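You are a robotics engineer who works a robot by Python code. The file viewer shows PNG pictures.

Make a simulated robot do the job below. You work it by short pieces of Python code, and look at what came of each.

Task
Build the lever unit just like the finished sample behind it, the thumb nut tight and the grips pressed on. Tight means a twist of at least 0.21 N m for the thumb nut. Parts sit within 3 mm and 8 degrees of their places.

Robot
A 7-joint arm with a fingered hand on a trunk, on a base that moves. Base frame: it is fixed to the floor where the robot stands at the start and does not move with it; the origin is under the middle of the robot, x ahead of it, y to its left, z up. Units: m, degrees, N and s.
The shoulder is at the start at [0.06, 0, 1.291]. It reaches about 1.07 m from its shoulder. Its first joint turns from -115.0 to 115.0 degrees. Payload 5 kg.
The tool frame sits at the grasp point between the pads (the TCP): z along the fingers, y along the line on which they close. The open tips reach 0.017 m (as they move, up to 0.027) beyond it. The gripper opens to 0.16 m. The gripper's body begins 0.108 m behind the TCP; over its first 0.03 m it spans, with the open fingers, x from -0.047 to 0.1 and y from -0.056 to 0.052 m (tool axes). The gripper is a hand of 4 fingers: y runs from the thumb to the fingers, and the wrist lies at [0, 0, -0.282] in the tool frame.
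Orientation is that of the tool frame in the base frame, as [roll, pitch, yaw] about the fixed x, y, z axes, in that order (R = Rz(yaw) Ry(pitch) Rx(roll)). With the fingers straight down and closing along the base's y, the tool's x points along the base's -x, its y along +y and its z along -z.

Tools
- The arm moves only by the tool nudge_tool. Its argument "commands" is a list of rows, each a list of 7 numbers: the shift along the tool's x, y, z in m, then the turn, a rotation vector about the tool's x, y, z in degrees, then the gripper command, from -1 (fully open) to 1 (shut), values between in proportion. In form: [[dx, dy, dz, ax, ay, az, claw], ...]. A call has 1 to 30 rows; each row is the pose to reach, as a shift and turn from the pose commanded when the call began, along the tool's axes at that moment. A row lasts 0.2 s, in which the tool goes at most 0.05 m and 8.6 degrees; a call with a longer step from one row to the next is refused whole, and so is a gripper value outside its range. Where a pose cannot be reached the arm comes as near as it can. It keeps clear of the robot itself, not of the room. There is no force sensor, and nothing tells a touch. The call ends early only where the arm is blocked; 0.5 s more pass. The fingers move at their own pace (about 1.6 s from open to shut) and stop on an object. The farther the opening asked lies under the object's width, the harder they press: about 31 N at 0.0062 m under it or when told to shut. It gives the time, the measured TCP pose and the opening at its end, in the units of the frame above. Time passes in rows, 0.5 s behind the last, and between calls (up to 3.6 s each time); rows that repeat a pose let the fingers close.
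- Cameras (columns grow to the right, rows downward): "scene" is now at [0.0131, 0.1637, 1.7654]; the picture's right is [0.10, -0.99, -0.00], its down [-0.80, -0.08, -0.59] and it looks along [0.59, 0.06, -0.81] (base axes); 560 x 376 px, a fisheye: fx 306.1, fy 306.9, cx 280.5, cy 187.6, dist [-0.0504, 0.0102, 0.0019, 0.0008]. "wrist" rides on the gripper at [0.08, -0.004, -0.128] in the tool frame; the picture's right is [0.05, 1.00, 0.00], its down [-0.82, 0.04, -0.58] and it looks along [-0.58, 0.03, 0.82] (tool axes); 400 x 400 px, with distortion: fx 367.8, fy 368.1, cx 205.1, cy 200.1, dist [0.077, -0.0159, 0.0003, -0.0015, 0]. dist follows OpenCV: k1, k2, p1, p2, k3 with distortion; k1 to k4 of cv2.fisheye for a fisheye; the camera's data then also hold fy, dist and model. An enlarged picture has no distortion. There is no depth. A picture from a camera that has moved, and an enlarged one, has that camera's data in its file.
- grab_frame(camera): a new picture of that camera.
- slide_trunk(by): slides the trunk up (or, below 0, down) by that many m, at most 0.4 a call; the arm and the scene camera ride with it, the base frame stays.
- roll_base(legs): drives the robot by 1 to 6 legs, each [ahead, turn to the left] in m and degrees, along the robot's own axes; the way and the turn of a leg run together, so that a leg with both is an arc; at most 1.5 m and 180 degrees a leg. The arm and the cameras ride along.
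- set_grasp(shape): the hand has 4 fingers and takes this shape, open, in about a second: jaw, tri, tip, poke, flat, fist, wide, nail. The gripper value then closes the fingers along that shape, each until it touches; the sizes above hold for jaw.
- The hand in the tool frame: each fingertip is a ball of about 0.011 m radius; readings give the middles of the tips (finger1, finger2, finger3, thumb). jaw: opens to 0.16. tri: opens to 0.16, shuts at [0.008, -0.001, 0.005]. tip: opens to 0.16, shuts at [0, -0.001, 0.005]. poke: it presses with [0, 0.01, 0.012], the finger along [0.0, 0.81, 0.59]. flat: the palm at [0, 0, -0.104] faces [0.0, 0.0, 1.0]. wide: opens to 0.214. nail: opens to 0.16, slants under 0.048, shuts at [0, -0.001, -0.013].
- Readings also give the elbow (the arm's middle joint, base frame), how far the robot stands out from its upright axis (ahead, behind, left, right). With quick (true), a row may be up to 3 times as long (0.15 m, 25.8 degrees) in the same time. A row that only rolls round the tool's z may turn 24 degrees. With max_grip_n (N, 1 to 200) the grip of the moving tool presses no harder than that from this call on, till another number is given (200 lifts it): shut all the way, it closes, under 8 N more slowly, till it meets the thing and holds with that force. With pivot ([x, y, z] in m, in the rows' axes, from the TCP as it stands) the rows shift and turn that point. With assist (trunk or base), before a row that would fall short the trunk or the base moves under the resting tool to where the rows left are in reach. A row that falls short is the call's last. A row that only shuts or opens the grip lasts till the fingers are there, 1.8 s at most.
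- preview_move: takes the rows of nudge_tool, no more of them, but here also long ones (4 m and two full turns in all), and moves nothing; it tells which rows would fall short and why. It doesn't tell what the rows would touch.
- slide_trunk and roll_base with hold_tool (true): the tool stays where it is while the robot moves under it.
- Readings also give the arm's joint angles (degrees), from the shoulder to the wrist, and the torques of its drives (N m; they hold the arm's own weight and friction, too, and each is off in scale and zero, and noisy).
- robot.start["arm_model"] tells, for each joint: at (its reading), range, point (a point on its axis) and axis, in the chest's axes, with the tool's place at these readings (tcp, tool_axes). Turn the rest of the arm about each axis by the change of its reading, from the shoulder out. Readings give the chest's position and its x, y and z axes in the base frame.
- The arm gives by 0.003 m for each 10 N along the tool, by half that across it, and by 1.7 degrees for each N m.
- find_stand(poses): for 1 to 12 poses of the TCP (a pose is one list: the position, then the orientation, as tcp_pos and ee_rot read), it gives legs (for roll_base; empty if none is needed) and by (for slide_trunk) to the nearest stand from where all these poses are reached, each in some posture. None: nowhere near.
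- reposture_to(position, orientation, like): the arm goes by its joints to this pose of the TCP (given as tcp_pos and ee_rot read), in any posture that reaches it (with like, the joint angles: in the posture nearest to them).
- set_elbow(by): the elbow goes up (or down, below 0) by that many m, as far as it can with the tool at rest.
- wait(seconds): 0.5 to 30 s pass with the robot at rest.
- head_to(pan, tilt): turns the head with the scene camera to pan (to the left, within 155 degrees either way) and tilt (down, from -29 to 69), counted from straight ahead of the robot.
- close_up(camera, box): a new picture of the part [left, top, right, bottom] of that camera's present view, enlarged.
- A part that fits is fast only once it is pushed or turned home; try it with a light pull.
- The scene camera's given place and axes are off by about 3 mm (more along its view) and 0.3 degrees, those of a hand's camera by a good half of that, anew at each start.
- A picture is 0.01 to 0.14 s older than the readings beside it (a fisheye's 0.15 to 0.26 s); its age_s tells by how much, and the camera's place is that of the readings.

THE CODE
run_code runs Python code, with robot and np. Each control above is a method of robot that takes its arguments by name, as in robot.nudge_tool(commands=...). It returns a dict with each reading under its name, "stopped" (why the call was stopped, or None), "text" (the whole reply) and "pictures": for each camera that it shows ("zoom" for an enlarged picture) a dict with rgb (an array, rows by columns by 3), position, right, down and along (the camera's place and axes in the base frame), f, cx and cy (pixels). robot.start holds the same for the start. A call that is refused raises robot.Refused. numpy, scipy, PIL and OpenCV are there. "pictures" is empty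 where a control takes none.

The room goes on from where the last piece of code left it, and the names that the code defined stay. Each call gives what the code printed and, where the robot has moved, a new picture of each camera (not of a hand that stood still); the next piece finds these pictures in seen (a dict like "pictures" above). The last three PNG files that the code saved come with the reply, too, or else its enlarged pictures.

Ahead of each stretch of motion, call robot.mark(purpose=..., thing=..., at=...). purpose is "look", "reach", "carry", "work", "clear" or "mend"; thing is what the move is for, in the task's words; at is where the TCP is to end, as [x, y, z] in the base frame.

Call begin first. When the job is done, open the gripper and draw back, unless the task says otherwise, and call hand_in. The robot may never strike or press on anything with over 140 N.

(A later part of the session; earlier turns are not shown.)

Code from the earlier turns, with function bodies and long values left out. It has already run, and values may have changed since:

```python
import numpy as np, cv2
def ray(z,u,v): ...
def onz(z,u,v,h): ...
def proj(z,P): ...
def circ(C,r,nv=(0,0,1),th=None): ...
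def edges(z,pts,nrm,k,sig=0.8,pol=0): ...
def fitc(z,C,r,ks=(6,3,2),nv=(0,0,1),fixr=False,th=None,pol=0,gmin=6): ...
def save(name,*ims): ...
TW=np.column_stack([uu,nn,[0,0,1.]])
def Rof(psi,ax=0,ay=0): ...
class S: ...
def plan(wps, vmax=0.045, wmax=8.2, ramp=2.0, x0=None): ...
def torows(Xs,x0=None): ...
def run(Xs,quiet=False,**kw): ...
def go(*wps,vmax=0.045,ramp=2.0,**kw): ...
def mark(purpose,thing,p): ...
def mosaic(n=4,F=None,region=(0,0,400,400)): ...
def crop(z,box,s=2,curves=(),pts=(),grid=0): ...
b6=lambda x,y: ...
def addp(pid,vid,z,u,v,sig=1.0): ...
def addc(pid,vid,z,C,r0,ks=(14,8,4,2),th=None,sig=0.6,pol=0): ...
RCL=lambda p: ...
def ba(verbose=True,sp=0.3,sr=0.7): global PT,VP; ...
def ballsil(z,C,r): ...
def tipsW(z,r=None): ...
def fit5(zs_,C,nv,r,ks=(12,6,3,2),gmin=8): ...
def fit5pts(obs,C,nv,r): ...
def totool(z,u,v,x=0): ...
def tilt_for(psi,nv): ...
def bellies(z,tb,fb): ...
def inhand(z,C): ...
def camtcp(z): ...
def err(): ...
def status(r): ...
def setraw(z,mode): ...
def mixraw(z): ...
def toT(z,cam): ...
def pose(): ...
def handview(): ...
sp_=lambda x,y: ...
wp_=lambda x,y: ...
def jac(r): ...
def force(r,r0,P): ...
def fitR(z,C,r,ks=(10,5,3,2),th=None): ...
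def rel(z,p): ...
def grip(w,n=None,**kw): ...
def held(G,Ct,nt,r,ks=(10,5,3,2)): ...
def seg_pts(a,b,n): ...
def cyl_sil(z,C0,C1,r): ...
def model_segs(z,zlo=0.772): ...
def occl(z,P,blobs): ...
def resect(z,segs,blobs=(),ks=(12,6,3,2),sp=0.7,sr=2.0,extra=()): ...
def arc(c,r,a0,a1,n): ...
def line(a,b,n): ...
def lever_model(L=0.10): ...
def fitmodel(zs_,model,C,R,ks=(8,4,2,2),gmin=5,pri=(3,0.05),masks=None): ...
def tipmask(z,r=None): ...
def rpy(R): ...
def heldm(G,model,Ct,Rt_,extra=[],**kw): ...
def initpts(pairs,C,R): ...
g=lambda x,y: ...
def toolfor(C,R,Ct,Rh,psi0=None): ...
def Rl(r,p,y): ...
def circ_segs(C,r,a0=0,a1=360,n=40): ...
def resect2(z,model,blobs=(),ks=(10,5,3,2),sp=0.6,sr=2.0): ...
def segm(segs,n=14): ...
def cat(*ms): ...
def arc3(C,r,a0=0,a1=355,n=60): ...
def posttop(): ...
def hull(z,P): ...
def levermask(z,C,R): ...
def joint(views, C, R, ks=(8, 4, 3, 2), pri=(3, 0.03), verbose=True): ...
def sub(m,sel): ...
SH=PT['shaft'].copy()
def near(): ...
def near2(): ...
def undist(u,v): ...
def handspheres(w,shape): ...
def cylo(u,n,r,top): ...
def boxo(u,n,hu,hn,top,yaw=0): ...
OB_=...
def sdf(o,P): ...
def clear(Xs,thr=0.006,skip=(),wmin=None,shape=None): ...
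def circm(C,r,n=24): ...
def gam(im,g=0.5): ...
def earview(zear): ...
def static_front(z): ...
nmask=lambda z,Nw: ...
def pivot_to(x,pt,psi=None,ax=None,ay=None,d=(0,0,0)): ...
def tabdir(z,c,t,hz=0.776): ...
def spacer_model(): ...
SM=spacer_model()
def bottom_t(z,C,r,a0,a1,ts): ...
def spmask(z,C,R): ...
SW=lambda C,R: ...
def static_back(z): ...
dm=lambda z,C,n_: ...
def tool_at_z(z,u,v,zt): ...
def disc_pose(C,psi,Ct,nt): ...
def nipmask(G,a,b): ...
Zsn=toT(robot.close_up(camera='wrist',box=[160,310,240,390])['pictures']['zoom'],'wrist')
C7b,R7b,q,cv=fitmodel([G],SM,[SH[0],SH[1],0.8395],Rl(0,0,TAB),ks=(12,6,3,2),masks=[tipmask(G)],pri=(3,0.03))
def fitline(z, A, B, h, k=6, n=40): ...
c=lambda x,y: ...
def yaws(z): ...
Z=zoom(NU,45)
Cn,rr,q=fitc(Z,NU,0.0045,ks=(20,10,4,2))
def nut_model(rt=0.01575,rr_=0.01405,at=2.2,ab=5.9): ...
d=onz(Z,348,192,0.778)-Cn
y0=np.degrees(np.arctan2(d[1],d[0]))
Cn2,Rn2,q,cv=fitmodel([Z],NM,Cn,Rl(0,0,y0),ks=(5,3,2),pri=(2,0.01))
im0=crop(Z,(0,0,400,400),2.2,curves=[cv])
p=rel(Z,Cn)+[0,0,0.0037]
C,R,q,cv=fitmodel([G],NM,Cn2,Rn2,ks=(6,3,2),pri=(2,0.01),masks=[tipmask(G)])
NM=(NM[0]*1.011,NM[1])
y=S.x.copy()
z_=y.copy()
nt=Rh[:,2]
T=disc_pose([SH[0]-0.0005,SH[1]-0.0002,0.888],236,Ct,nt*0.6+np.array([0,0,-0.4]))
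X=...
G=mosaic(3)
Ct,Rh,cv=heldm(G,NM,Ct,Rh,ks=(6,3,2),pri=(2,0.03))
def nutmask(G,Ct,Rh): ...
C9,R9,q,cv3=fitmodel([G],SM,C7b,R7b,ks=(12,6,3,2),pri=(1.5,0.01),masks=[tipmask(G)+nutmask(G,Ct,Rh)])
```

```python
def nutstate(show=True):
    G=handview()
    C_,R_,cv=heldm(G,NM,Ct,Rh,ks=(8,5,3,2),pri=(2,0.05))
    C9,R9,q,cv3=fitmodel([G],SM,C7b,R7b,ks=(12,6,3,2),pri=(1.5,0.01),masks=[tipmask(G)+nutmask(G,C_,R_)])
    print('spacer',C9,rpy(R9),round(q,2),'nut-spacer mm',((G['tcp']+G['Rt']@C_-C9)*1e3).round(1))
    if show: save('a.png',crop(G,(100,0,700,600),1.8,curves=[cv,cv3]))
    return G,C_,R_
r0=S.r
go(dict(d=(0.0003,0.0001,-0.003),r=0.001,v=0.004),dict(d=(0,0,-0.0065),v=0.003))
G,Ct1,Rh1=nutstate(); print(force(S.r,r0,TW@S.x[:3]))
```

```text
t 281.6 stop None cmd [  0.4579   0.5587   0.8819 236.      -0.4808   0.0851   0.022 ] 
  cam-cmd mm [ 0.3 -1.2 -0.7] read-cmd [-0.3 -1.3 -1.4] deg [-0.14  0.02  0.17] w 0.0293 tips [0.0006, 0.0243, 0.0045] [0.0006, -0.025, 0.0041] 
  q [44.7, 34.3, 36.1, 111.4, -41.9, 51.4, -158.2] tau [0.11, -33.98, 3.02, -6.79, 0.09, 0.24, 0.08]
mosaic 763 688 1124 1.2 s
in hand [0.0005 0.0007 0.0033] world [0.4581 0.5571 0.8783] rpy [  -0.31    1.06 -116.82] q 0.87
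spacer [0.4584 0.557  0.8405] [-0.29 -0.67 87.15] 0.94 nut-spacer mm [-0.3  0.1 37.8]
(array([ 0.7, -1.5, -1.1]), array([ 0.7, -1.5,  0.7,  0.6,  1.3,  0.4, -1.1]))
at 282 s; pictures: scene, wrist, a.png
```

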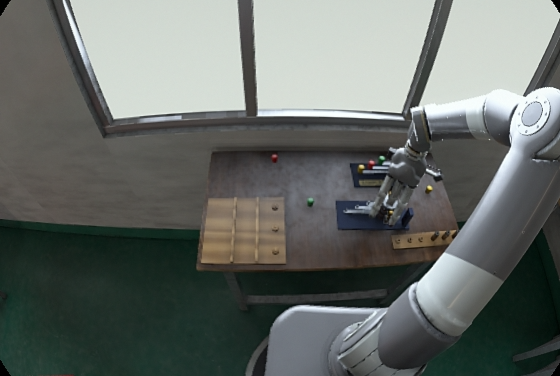

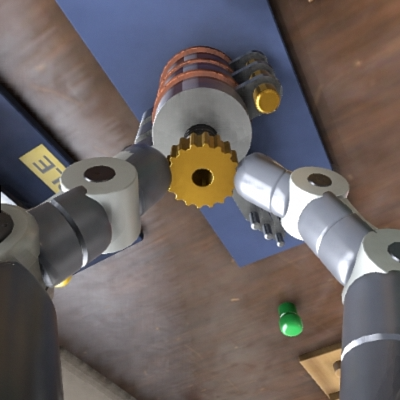

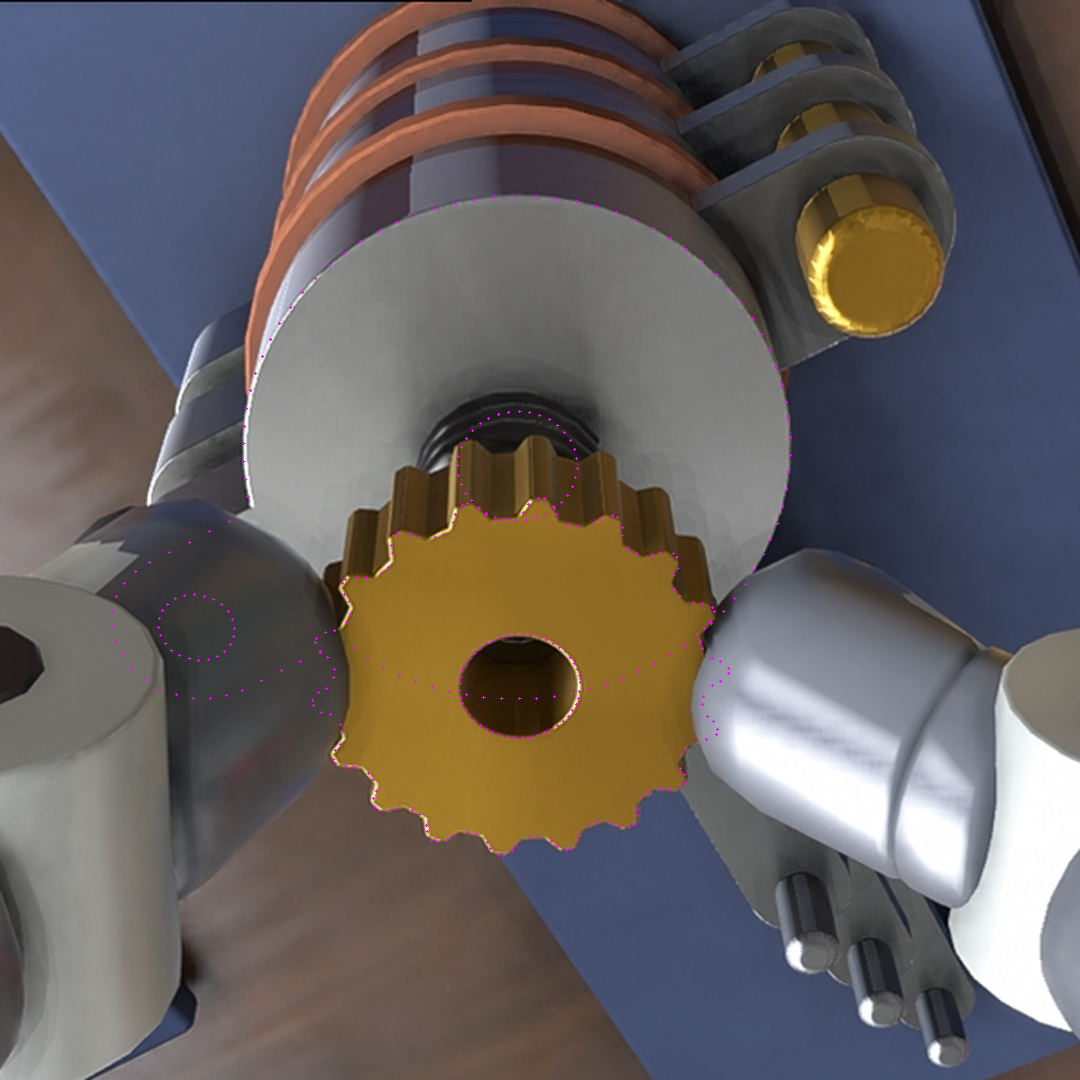

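```python
r1=S.r
go(dict(d=(0.0001,0,-0.004),v=0.003))
G,Ct1,Rh1=nutstate(); print(force(S.r,r1,TW@S.x[:3]))
```

```text
t 282.4 stop None cmd [  0.458    0.5587   0.8779 236.      -0.4808   0.0851   0.022 ] 
  cam-cmd mm [ 0.7 -0.1 -0.2] read-cmd [-0.  -0.4 -0.9] deg [-0.23 -0.01  0.1 ] w 0.0293 tips [0.0006, 0.0243, 0.0045] [0.0006, -0.025, 0.0041] 
  q [44.5, 34.6, 35.9, 111.4, -42.1, 51.0, -157.9] tau [0.08, -33.02, 2.73, -6.57, -0.04, 0.09, 0.17]
mosaic 763 688 1124 2.7 s
in hand [0.0005 0.0007 0.0033] world [0.4583 0.5577 0.8746] rpy [  -0.32    0.95 -116.86] q 0.86
spacer [0.4587 0.5572 0.8399] [-0.22 -0.84 87.15] 0.92 nut-spacer mm [-0.3  0.5 34.7]
(array([-0.3,  0.7,  0.5]), array([-0.4,  0.8, -0.1,  0.1, -1.4, -0.5,  1.1]))
at 282 s; pictures: scene, wrist, a.png
```

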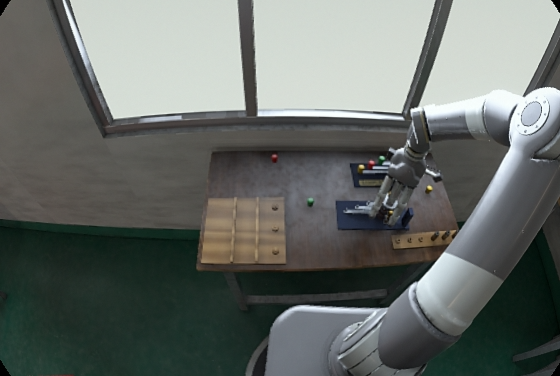

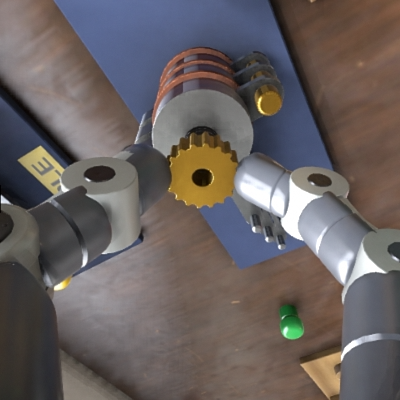

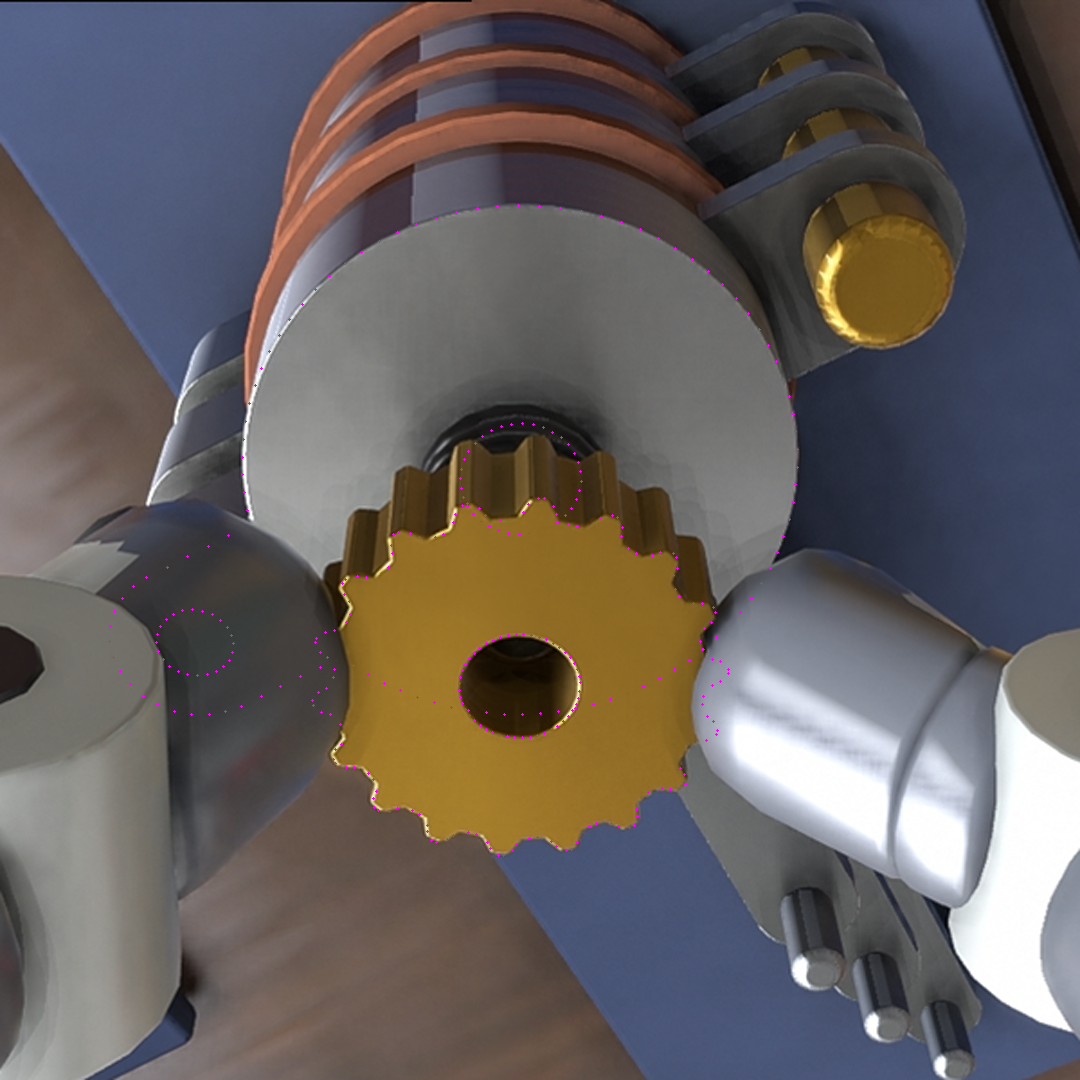

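```python
r1=S.r
go(dict(d=(0.0001,-0.0002,-0.004),v=0.003))
G,Ct1,Rh1=nutstate(); print(force(S.r,r1,TW@S.x[:3]))
```

```text
t 283.3 stop None cmd [  0.4581   0.5585   0.8739 236.      -0.4808   0.0851   0.022 ] 
  cam-cmd mm [0.5 0.5 0.7] read-cmd [-0.5 -1.4 -0.3] deg [-0.03 -0.04  0.13] w 0.0289 tips [0.0006, 0.0243, 0.0045] [0.0006, -0.025, 0.0041] 
  q [44.3, 35.0, 35.6, 111.6, -42.3, 50.4, -157.5] tau [0.3, -32.69, 2.68, -6.27, 0.05, 0.41, 0.07]
mosaic 763 688 1124 4.3 s
in hand [0.0006 0.0007 0.0032] world [0.4584 0.5578 0.8711] rpy [  -0.03    0.88 -116.75] q 0.83
spacer [0.4585 0.5577 0.8406] [-0.2  -0.84 87.15] 0.94 nut-spacer mm [-0.1  0.1 30.5]
(array([-0.2,  0.5, -0.3]), array([ 0.1,  0.4,  0.3,  0.1,  1.5,  0.6, -1.3]))
at 283 s; pictures: scene, wrist, a.png
```

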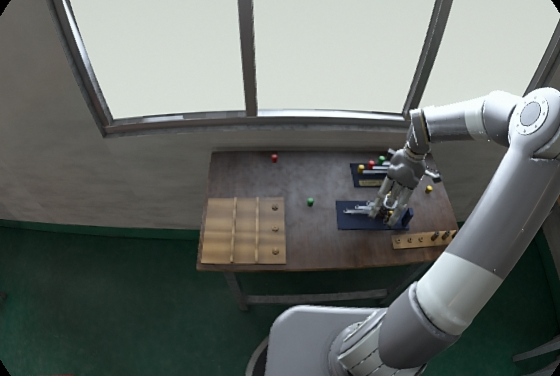

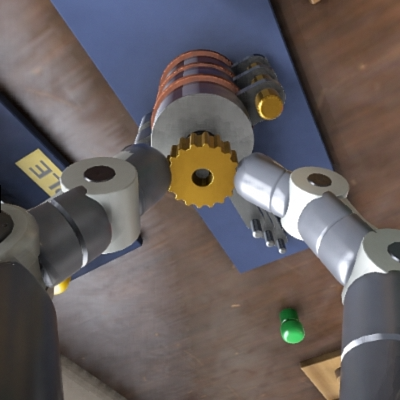

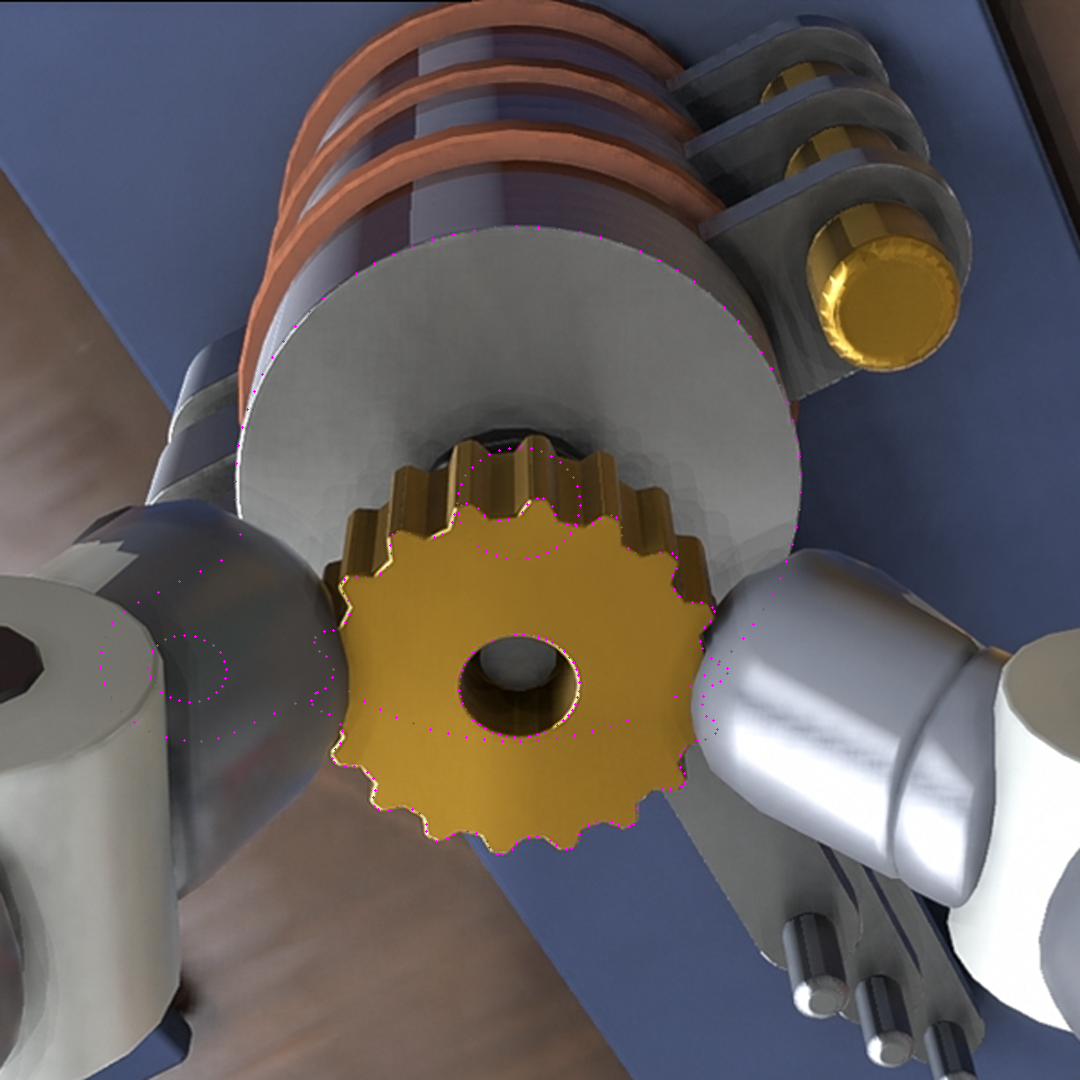

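```python
def tipdepth(Z,C,n_=np.array([0,0,1.]),d0=0.003):
    # depth of the shaft's tip under the nut's top face, from the two circles
    Cb,rb,qb=fitc(Z,C,0.0046,ks=(6,3,2))
    best=None
    Ctp,rt,qt=fitc(Z,Cb-[0,0,d0],0.00297,ks=(10,5,3,2),th=np.linspace(0,2*np.pi,120,endpoint=False),pol=0)
    r_=ray(Z,*proj(Z,Ctp)); o=Z['position']
    A=np.c_[r_,[0,0,1.]]; s=np.linalg.lstsq(A,Cb-o,rcond=None)[0]
    return s[1],Cb,rb,Ctp,rt,qb,qt
Cs_n=onz(Zsn,207,303.5,0.8665)
d,Cb,rb,Ctp,rt,qb,qt=tipdepth(Zsn,Cs_n,d0=0.0005); print('sample depth',d,Cb,rb,rt,qb,qt)
im0=crop(Zsn,(150,260,270,340),7,curves=[circ(Cb,rb),circ(Ctp,rt)])
def ztip(): return toT(robot.close_up(camera='wrist',box=[168,143,235,210])['pictures']['zoom'],'wrist')
Z=ztip(); print('now',tipdepth(Z,Z['tcp']+Z['Rt']@Ct1,d0=0.004))
r1=S.r
go(dict(d=(0,0,-0.003),v=0.002))
G,Ct1,Rh1=nutstate(False); print(force(S.r,r1,TW@S.x[:3]))
Z=ztip(); d,Cb,rb,Ctp,rt,qb,qt=tipdepth(Z,Z['tcp']+Z['Rt']@Ct1,d0=0.0025); print(d,rb,rt,qb,qt)
save('a.png',im0,crop(Z,(0,0,400,400),2.2,curves=[circ(Cb,rb),circ(Ctp,rt)]))
```

```text
sample depth 0.000461114702859157 [0.5322 0.727  0.8665] 0.004508897565493274 0.003026295498739418 1.0 1.0
now (np.float64(0.0035270552282636734), array([0.4584, 0.558 , 0.8711]), np.float64(0.004532242064627681), array([0.4582, 0.5581, 0.8671]), np.float64(0.0025161379815575266), 0.7916666666666666, 0.39166666666666666)
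t 283.9 stop None cmd [  0.4581   0.5585   0.8709 236.      -0.4808   0.0851   0.022 ] 
  cam-cmd mm [0.6 0.6 3.2] read-cmd [ 0.6 -1.8  1.4] deg [-0.03 -0.05  0.11] w 0.0289 tips [0.0006, 0.0243, 0.0045] [0.0002, -0.0252, 0.0037] 
  q [44.2, 35.1, 35.5, 111.5, -42.4, 50.4, -157.4] tau [0.35, -30.61, 2.57, -6.16, 0.05, 0.12, 0.12]
mosaic 763 688 1124 2.9 s
in hand [0.0006 0.0008 0.0026] world [0.4585 0.5577 0.8699] rpy [  -0.07    0.78 -116.75] q 0.84
spacer [0.4585 0.5576 0.8395] [-0.16 -1.06 87.15] 0.88 nut-spacer mm [-0.   0.1 30.5]
(array([-0.4,  0.9,  1. ]), array([-0.4,  1.7,  0.1, -0.1, -0.8, -0.2,  0.6]))
0.0026238026912737363 0.004526772211273649 0.0029433907177876 0.8 0.22499999999999998
at 284 s; pictures: scene, wrist, a.png
```

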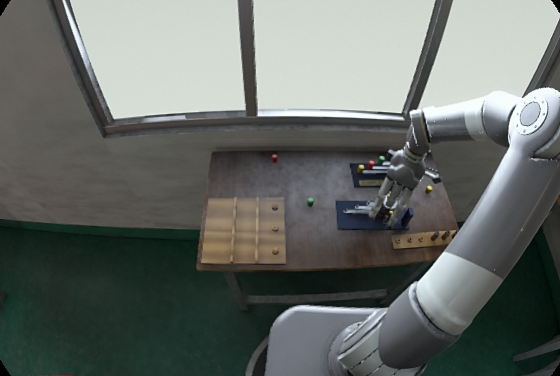

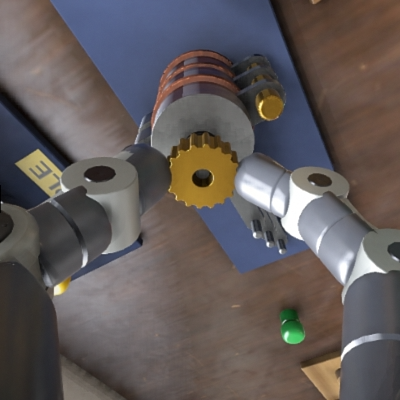

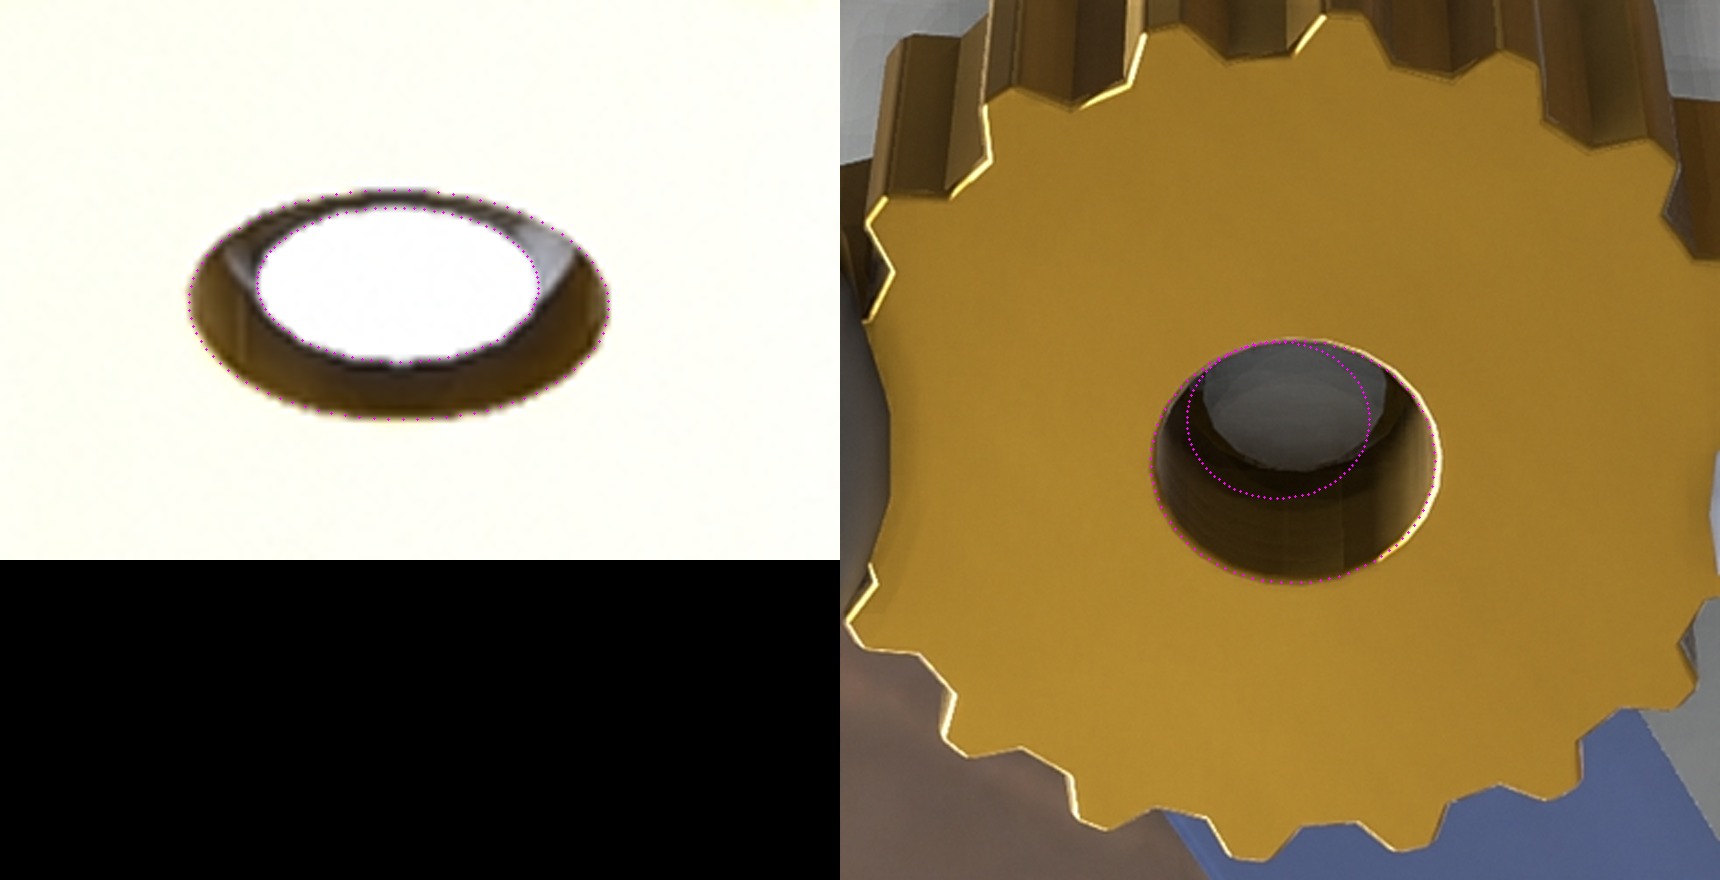

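```python
def stroke_rows(psi1,c,dz=0.0,step=20.0,ramp=2.0,w=None,x0=None,axis=None):
    # turn about the upright axis through the tool point c (or through the world point axis)
    x0=S.x.copy() if x0 is None else x0
    A=x0[:3]+Rof(*x0[3:6])@np.r_[c[:2],0] if axis is None else np.r_[axis[:2],x0[2]]
    L=abs(psi1-x0[3])/step; ta=min(ramp,L); T=L+ta; N=int(np.ceil(T-1e-6)); t=np.arange(1,N+1)/N*T
    s=np.where(t<ta,t*t/(2*ta),np.where(t>T-ta,L-(T-t)**2/(2*ta),t-ta/2))/L
    out=[]
    for k,a in enumerate(s):
        x=x0.copy(); x[3]=x0[3]+(psi1-x0[3])*a; x[4:6]=0
        x[:3]=A-Rof(x[3])@np.r_[c[:2],0]+[0,0,dz*a]
        if w is not None: x[6]=w
        out.append(x)
    return np.array(out)
X=stroke_rows(-100,np.array([0.0005,0.0007]),dz=-0.0007)
print(len(X)); clear(X,wmin=0.03,thr=0.008,skip=('shaft',))
try: print(robot.preview_move(commands=torows(X))['text'])
except Exception as e: print(e)
print(np.round(torows(X)[:4],4))
```

```text
19
clear: {'guide': (np.float64(5.8), 't0', 17.0)} rows 19
every row is in reach
fingertips at the last pose, as now bent (base frame): [[0.651, -0.088, 0.865], [0.7, -0.028, 0.864], [0.617, -0.039, 0.868], [0.744, -0.005, 0.866]]
[[ 0.0001 -0.      0.      0.4768 -0.1055  4.8949  0.725 ]
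 [ 0.0003 -0.0001  0.      0.4615 -0.1664 19.5807  0.725 ]
 [ 0.0006 -0.0002  0.0001  0.4325 -0.2469 39.3678  0.725 ]
 [ 0.0008 -0.0001  0.0001  0.3934 -0.3256 59.1572  0.725 ]]
at 284 s; pictures: scene, wrist
```

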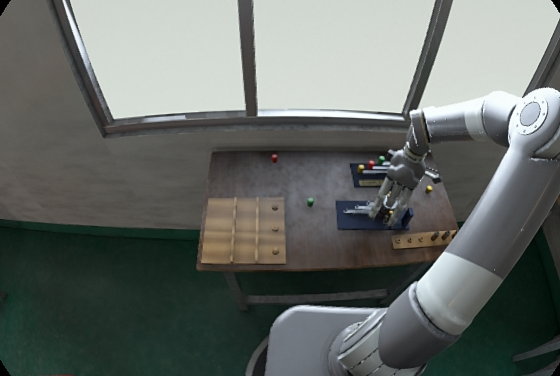

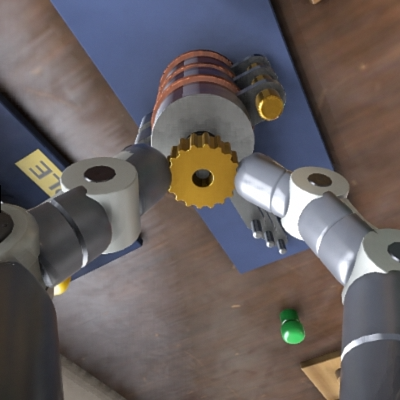

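```python
mark('work','thumb nut',X[-1])
try: run(X)
except robot.Refused as e: print('refused',e)
Ct,Rh=Ct1,Rh1
G,Ct1,Rh1=nutstate(False); Z=ztip()
print(S.r['text'])
save('a.png',crop(G,(100,0,700,600),1.5),gam(crop(Z,(0,0,400,400),2.2,grid=25),0.7))
```

```text
t 288.1 stop None cmd [   0.4578    0.5584    0.8702 -100.        0.        0.        0.022 ] 
  cam-cmd mm [0.3 0.2 2.7] read-cmd [ 2.2 -0.7  0.9] deg [ 0.3  -0.    0.09] w 0.0289 tips [0.0006, 0.0243, 0.0045] [0.0002, -0.0252, 0.0037] 
  q [-19.7, 37.7, -43.2, 112.3, 23.2, 51.8, 124.9] tau [0.39, -28.2, -4.37, -5.01, -0.1, -0.06, 0.18]
mosaic 763 688 1124 2.8 s
in hand [0.0003 0.0009 0.0025] world [0.4581 0.5575 0.8691] rpy [ -0.19  -0.11 -92.23] q 0.9
spacer [0.4578 0.5572 0.8398] [ 3.27 -1.34 85.8 ] 0.91 nut-spacer mm [ 0.3  0.2 29.4]
t: 288.1
tcp_pos: [0.7227, -0.0178, 0.8711]
ee_rot: [-179.9, 0.1, -61.9]
width: 0.0289
shape: tip
fingertips: [[0.03, 0.0958, 0.0036], [0.0006, 0.0243, 0.0045], [-0.03, 0.1031, 0.0012], [0.0002, -0.0252, 0.0037]]
joint angles: [-19.7, 37.7, -43.2, 112.3, 23.2, 51.8, 124.9]
joint torques: [0.39, -28.2, -4.37, -5.01, -0.1, -0.06, 0.18]
elbow: [0.4268, 0.0273, 1.41]
joints allow a turn about the tool's z of: [120.0, -360.0]
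trunk travel left (down, up): [-0.73, 0.26]
robot x, y, heading: [0.19, -0.1909, 31.6]
stands out: [0.623, 0.302, 0.345, 0.345]
chest position: [0.1908, -0.1904, 1.1224]
chest axes: [[0.8509, 0.5254, 0.0002], [-0.5254, 0.8509, -0.0002], [-0.0003, 0.0001, 1.0]]
head pan, tilt: [5.7, 53.7]
at 288 s; pictures: scene, wrist, a.png
```

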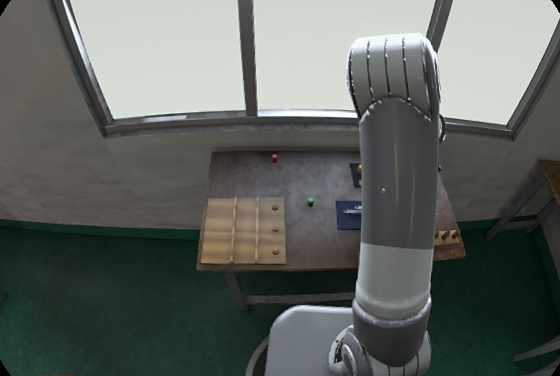

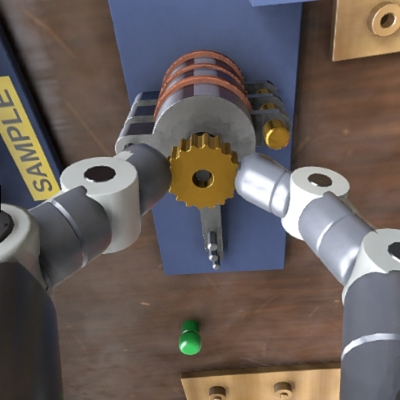

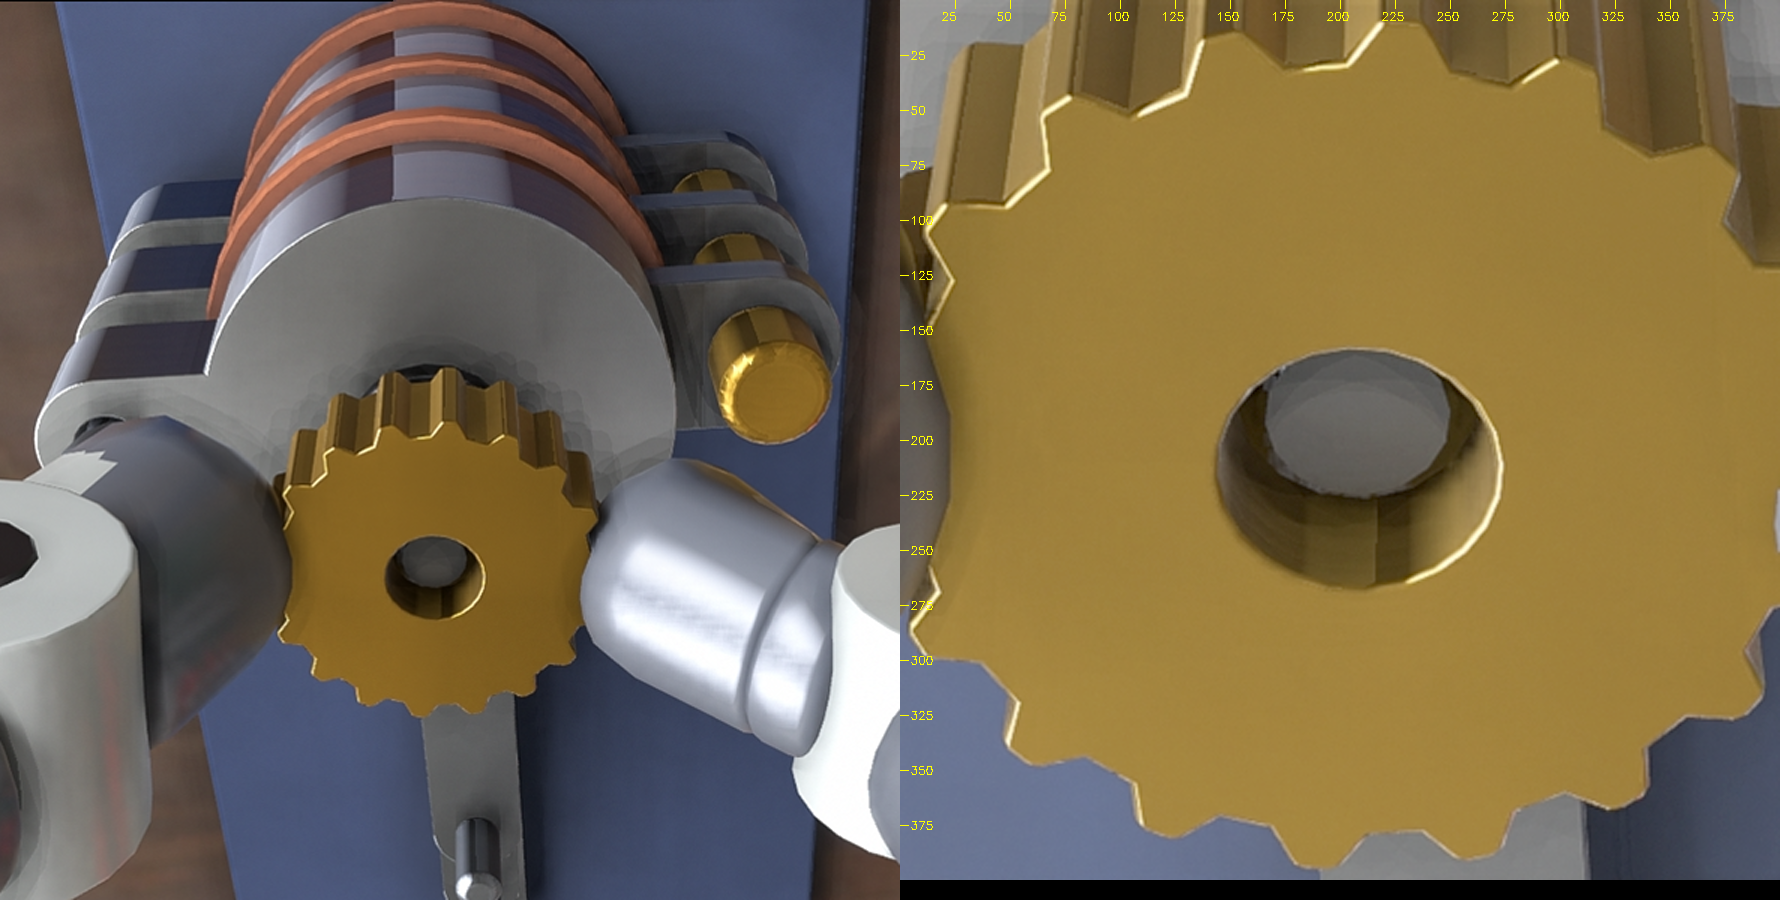

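```python
cN=np.array([0.0003,0.0008])
AX=(S.x[:3]+Rof(*S.x[3:6])@np.r_[cN,0]).copy(); print(AX)
def regrip(ztop,psi=240,n=15):
    x=S.x.copy(); x[6]=0.043; x[2]=ztop+0.0028
    B=stroke_rows(psi,cN*0.5,x0=x,axis=AX,step=23.0,ramp=1.5)
    c=B[-1].copy(); c[6]=0.022
    x0=S.x.copy(); x0[6]=0.043
    run(np.vstack([x0,B,c]),max_grip_n=n)
regrip(0.8691)
Ct,Rh=Ct1,Rh1
def nutfit(G,Ct):
    best=None
    for y in np.arange(0,20,4):
        C,R,q,cv=fitmodel([G],NM,G['tcp']+G['Rt']@Ct,Rl(0,0,y),ks=(8,5,3,2),pri=(2,0.05),masks=[tipmask(G)])
        Q=proj(G,cv); t=proj(G,cv+NM[1]@R.T*1e-4)-Q; nr=np.c_[t[:,1],-t[:,0]]; nr/=np.linalg.norm(nr,axis=1)[:,None]
        e,g=edges(G,Q,nr,1); sc_=np.mean(np.minimum(g,30))
        if best is None or sc_>best[0]: best=(sc_,C,R,q,cv)
    _,C,R,q,cv=best; print('nut',C,'in hand',inhand(G,C),'rpy',rpy(R),'yaw mod20',round(rpy(R)[2]%20,2),'q',round(q,2))
    return inhand(G,C),G['Rt'].T@R,cv
G=handview(); Ct,Rh,cv=nutfit(G,np.array([0,0.0005,0.003])); Z=ztip()
save('a.png',crop(G,(100,0,700,600),1.5,curves=[cv]),gam(crop(Z,(0,0,400,400),2.2,grid=25),0.7))
```

```text
[0.458  0.5575 0.8702]
t 294.2 stop None cmd [  0.458    0.558    0.8719 240.       0.       0.       0.022 ] 
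  cam-cmd mm [-0.3 -0.1 -0. ] read-cmd [ 0.4 -0.9 -1.8] deg [ 0.1  -0.14  0.04] w 0.0285 tips [0.0001, 0.0226, 0.0061] [0.0002, -0.0257, 0.0042] 
  q [45.6, 35.2, 37.2, 112.3, -44.0, 49.6, -159.5] tau [0.31, -32.93, 3.02, -7.51, -0.11, 0.0, 0.07]
mosaic 763 688 1124 3.0 s
nut [0.4585 0.5573 0.8699] in hand [0.0008 0.0002 0.0019] rpy [ 0.27 -0.02  7.66] yaw mod20 7.66 q 0.89
at 294 s; pictures: scene, wrist, a.png
```

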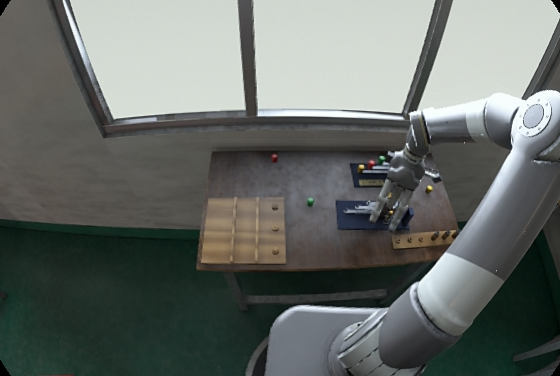

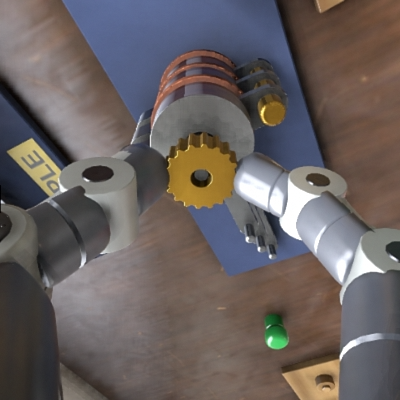

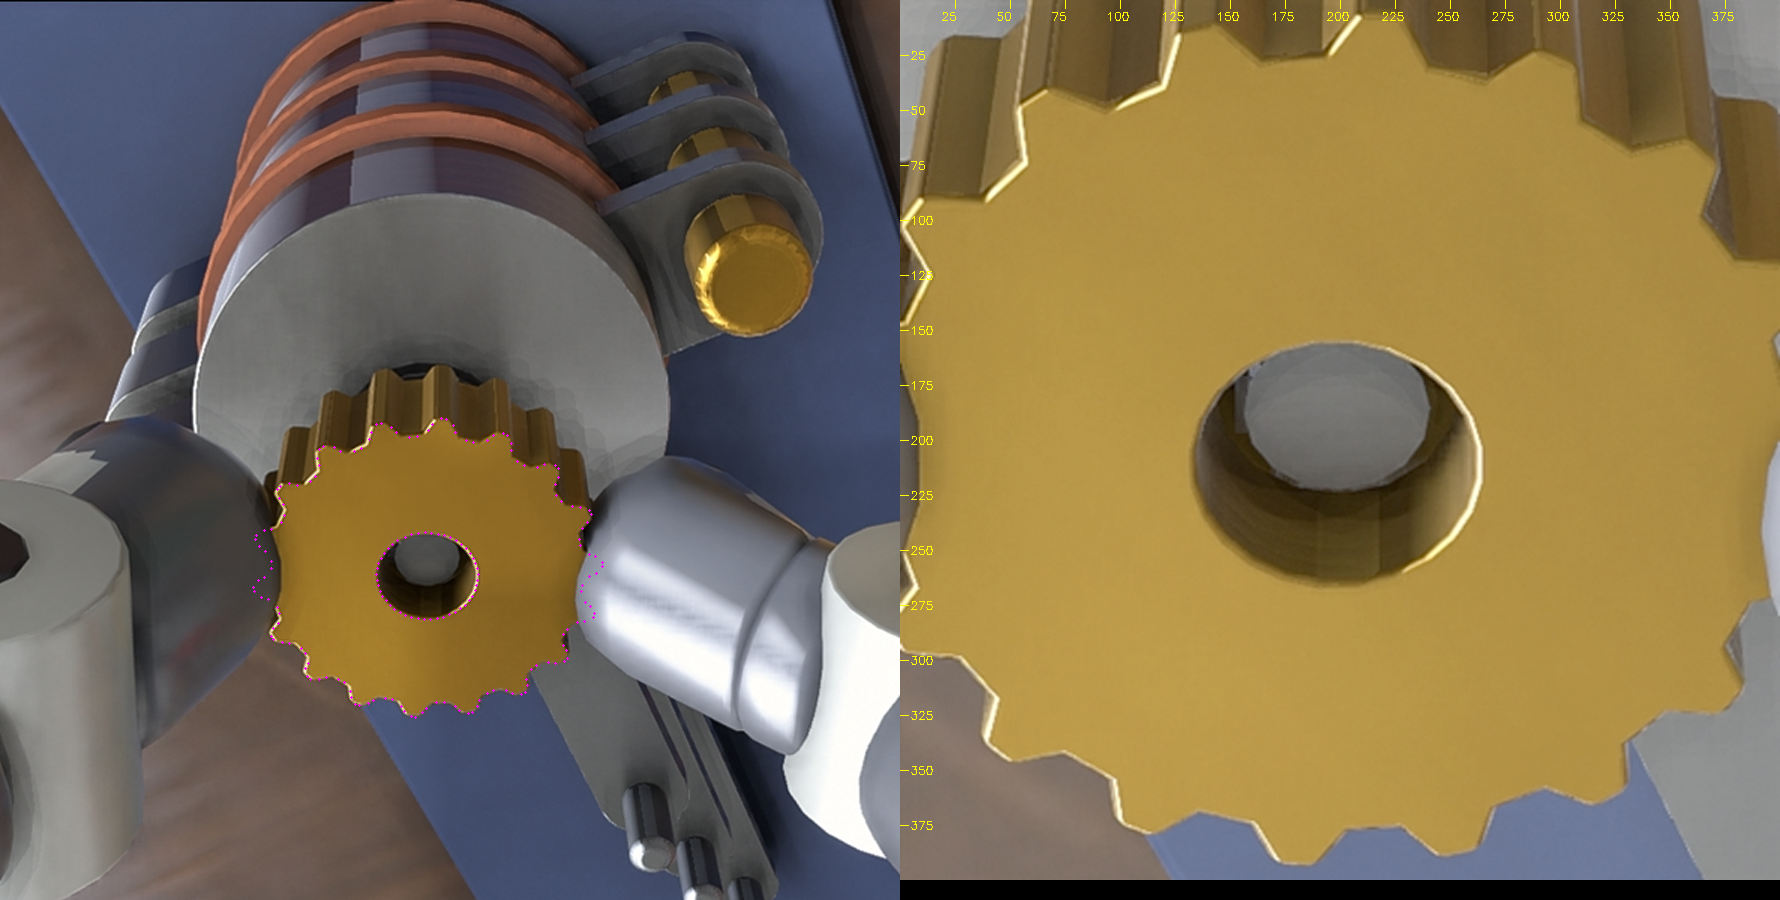

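```python
X=stroke_rows(-145,np.array([0.0005,0.0004]),dz=-0.0016,step=22)
pv=robot.preview_move(commands=torows(X))['text']; print(pv.split('\n')[0])
if 'every row is in reach' in pv:
    mark('work','thumb nut',X[-1]); run(X)
G=handview(); Ct,Rh,cv=nutfit(G,Ct); Z=ztip()
print(S.r['joints allow a turn about the tool\'s z of'] if 'joints allow a turn about the tool\'s z of' in S.r else '')
save('a.png',crop(G,(100,0,700,600),1.5,curves=[cv]),gam(crop(Z,(0,0,400,400),2.2,grid=25),0.7))
```

```text
every row is in reach
t 298.6 stop None cmd [   0.4583    0.558     0.8703 -145.        0.        0.        0.022 ] 
  cam-cmd mm [ 0.4  0.7 -0.3] read-cmd [-0.1 -0.4 -0.9] deg [-0.02 -0.01 -0.38] w 0.0286 tips [0.0001, 0.0226, 0.0061] [0.0, -0.0247, 0.0031] 
  q [-28.0, 44.2, -55.1, 112.1, 32.4, 58.8, 160.1] tau [2.37, -32.38, -7.7, -6.55, -0.18, -0.75, 0.11]
mosaic 763 688 1124 1.4 s
nut [0.4583 0.5577 0.8679] in hand [0.0004 0.0006 0.0022] rpy [ 0.19 -0.38  2.91] yaw mod20 2.91 q 0.89
[70.0, -360.0]
at 299 s; pictures: scene, wrist, a.png
```

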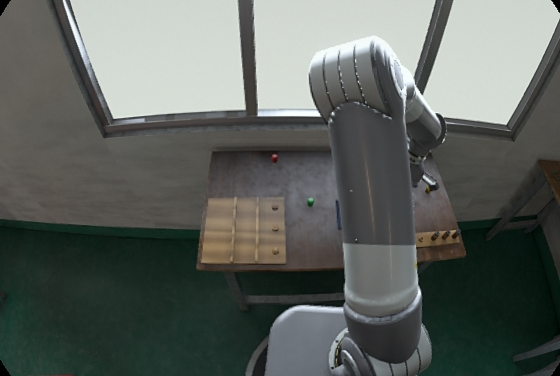

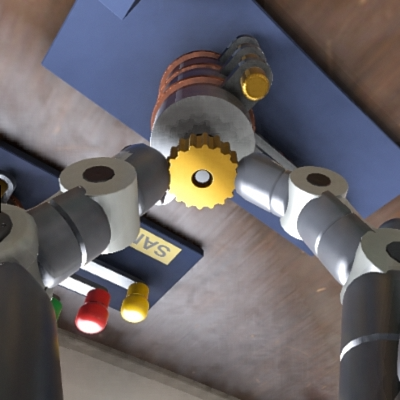

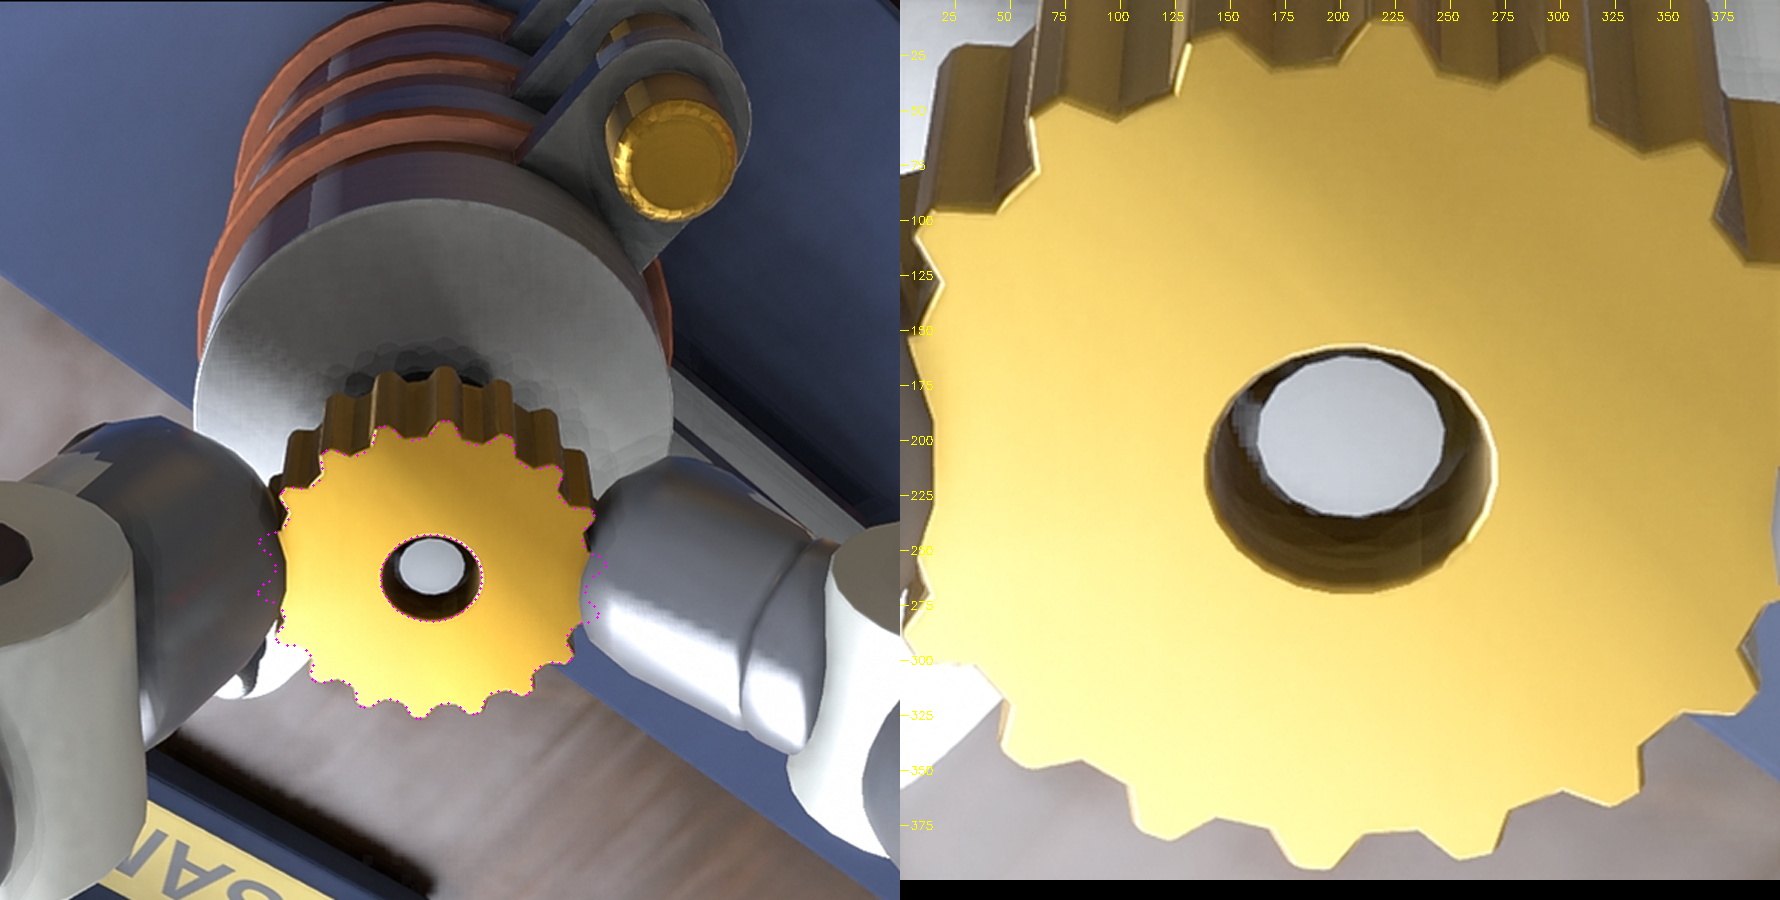

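```python
print(tipdepth(Z,Z['tcp']+Z['Rt']@Ct,d0=0.002))
X=stroke_rows(-185,np.array([0.0005,0.0005]),dz=-0.0002,step=14)
pv=robot.preview_move(commands=torows(X))['text']; print(pv.split('\n')[0])
if 'every row is in reach' in pv: run(X)
regrip(0.8675,psi=243,n=22)
G=handview(); Ct,Rh,cv=nutfit(G,Ct); Z=ztip()
print(tipdepth(Z,Z['tcp']+Z['Rt']@Ct,d0=0.0018))
print(S.r['joints allow a turn about the tool\'s z of'])
save('a.png',crop(G,(100,0,700,600),1.5,curves=[cv]),gam(crop(Z,(0,0,400,400),2.2,grid=25),0.7))
```

```text
(np.float64(0.0021777507748051454), array([0.4583, 0.5577, 0.8679]), np.float64(0.004581249045014469), array([0.4583, 0.5576, 0.8659]), np.float64(0.0029862684503731613), 0.9083333333333333, 1.0)
every row is in reach
t 300.0 stop None cmd [   0.4587    0.5578    0.8701 -185.        0.        0.        0.022 ] 
  cam-cmd mm [-0.9  0.4  0.6] read-cmd [-0.2 -0.2 -0.8] deg [ 0.45 -0.11 -0.24] w 0.0286 tips [-0.0003, 0.0242, 0.0062] [0.0, -0.0247, 0.0031] 
  q [-40.9, 72.7, -82.6, 112.5, 49.6, 91.6, 172.6] tau [3.08, -32.06, -10.11, -2.31, -0.3, -0.68, 0.0]
Traceback (most recent call last):
  File "code182", line 5, in <module>
    regrip(0.8675,psi=243,n=22)
    ~~~~~~^^^^^^^^^^^^^^^^^^^^^
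  File "code180", line 8, in regrip
    run(np.vstack([x0,B,c]),max_grip_n=n)
    ~~~^^^^^^^^^^^^^^^^^^^^^^^^^^^^^^^^^^
  File "code13", line 56, in run
    r=robot.nudge_tool(commands=torows(part),**kw)
Refused: -401.2023809523809 is not a number from -400 to 400
at 300 s; pictures: scene, wrist
```

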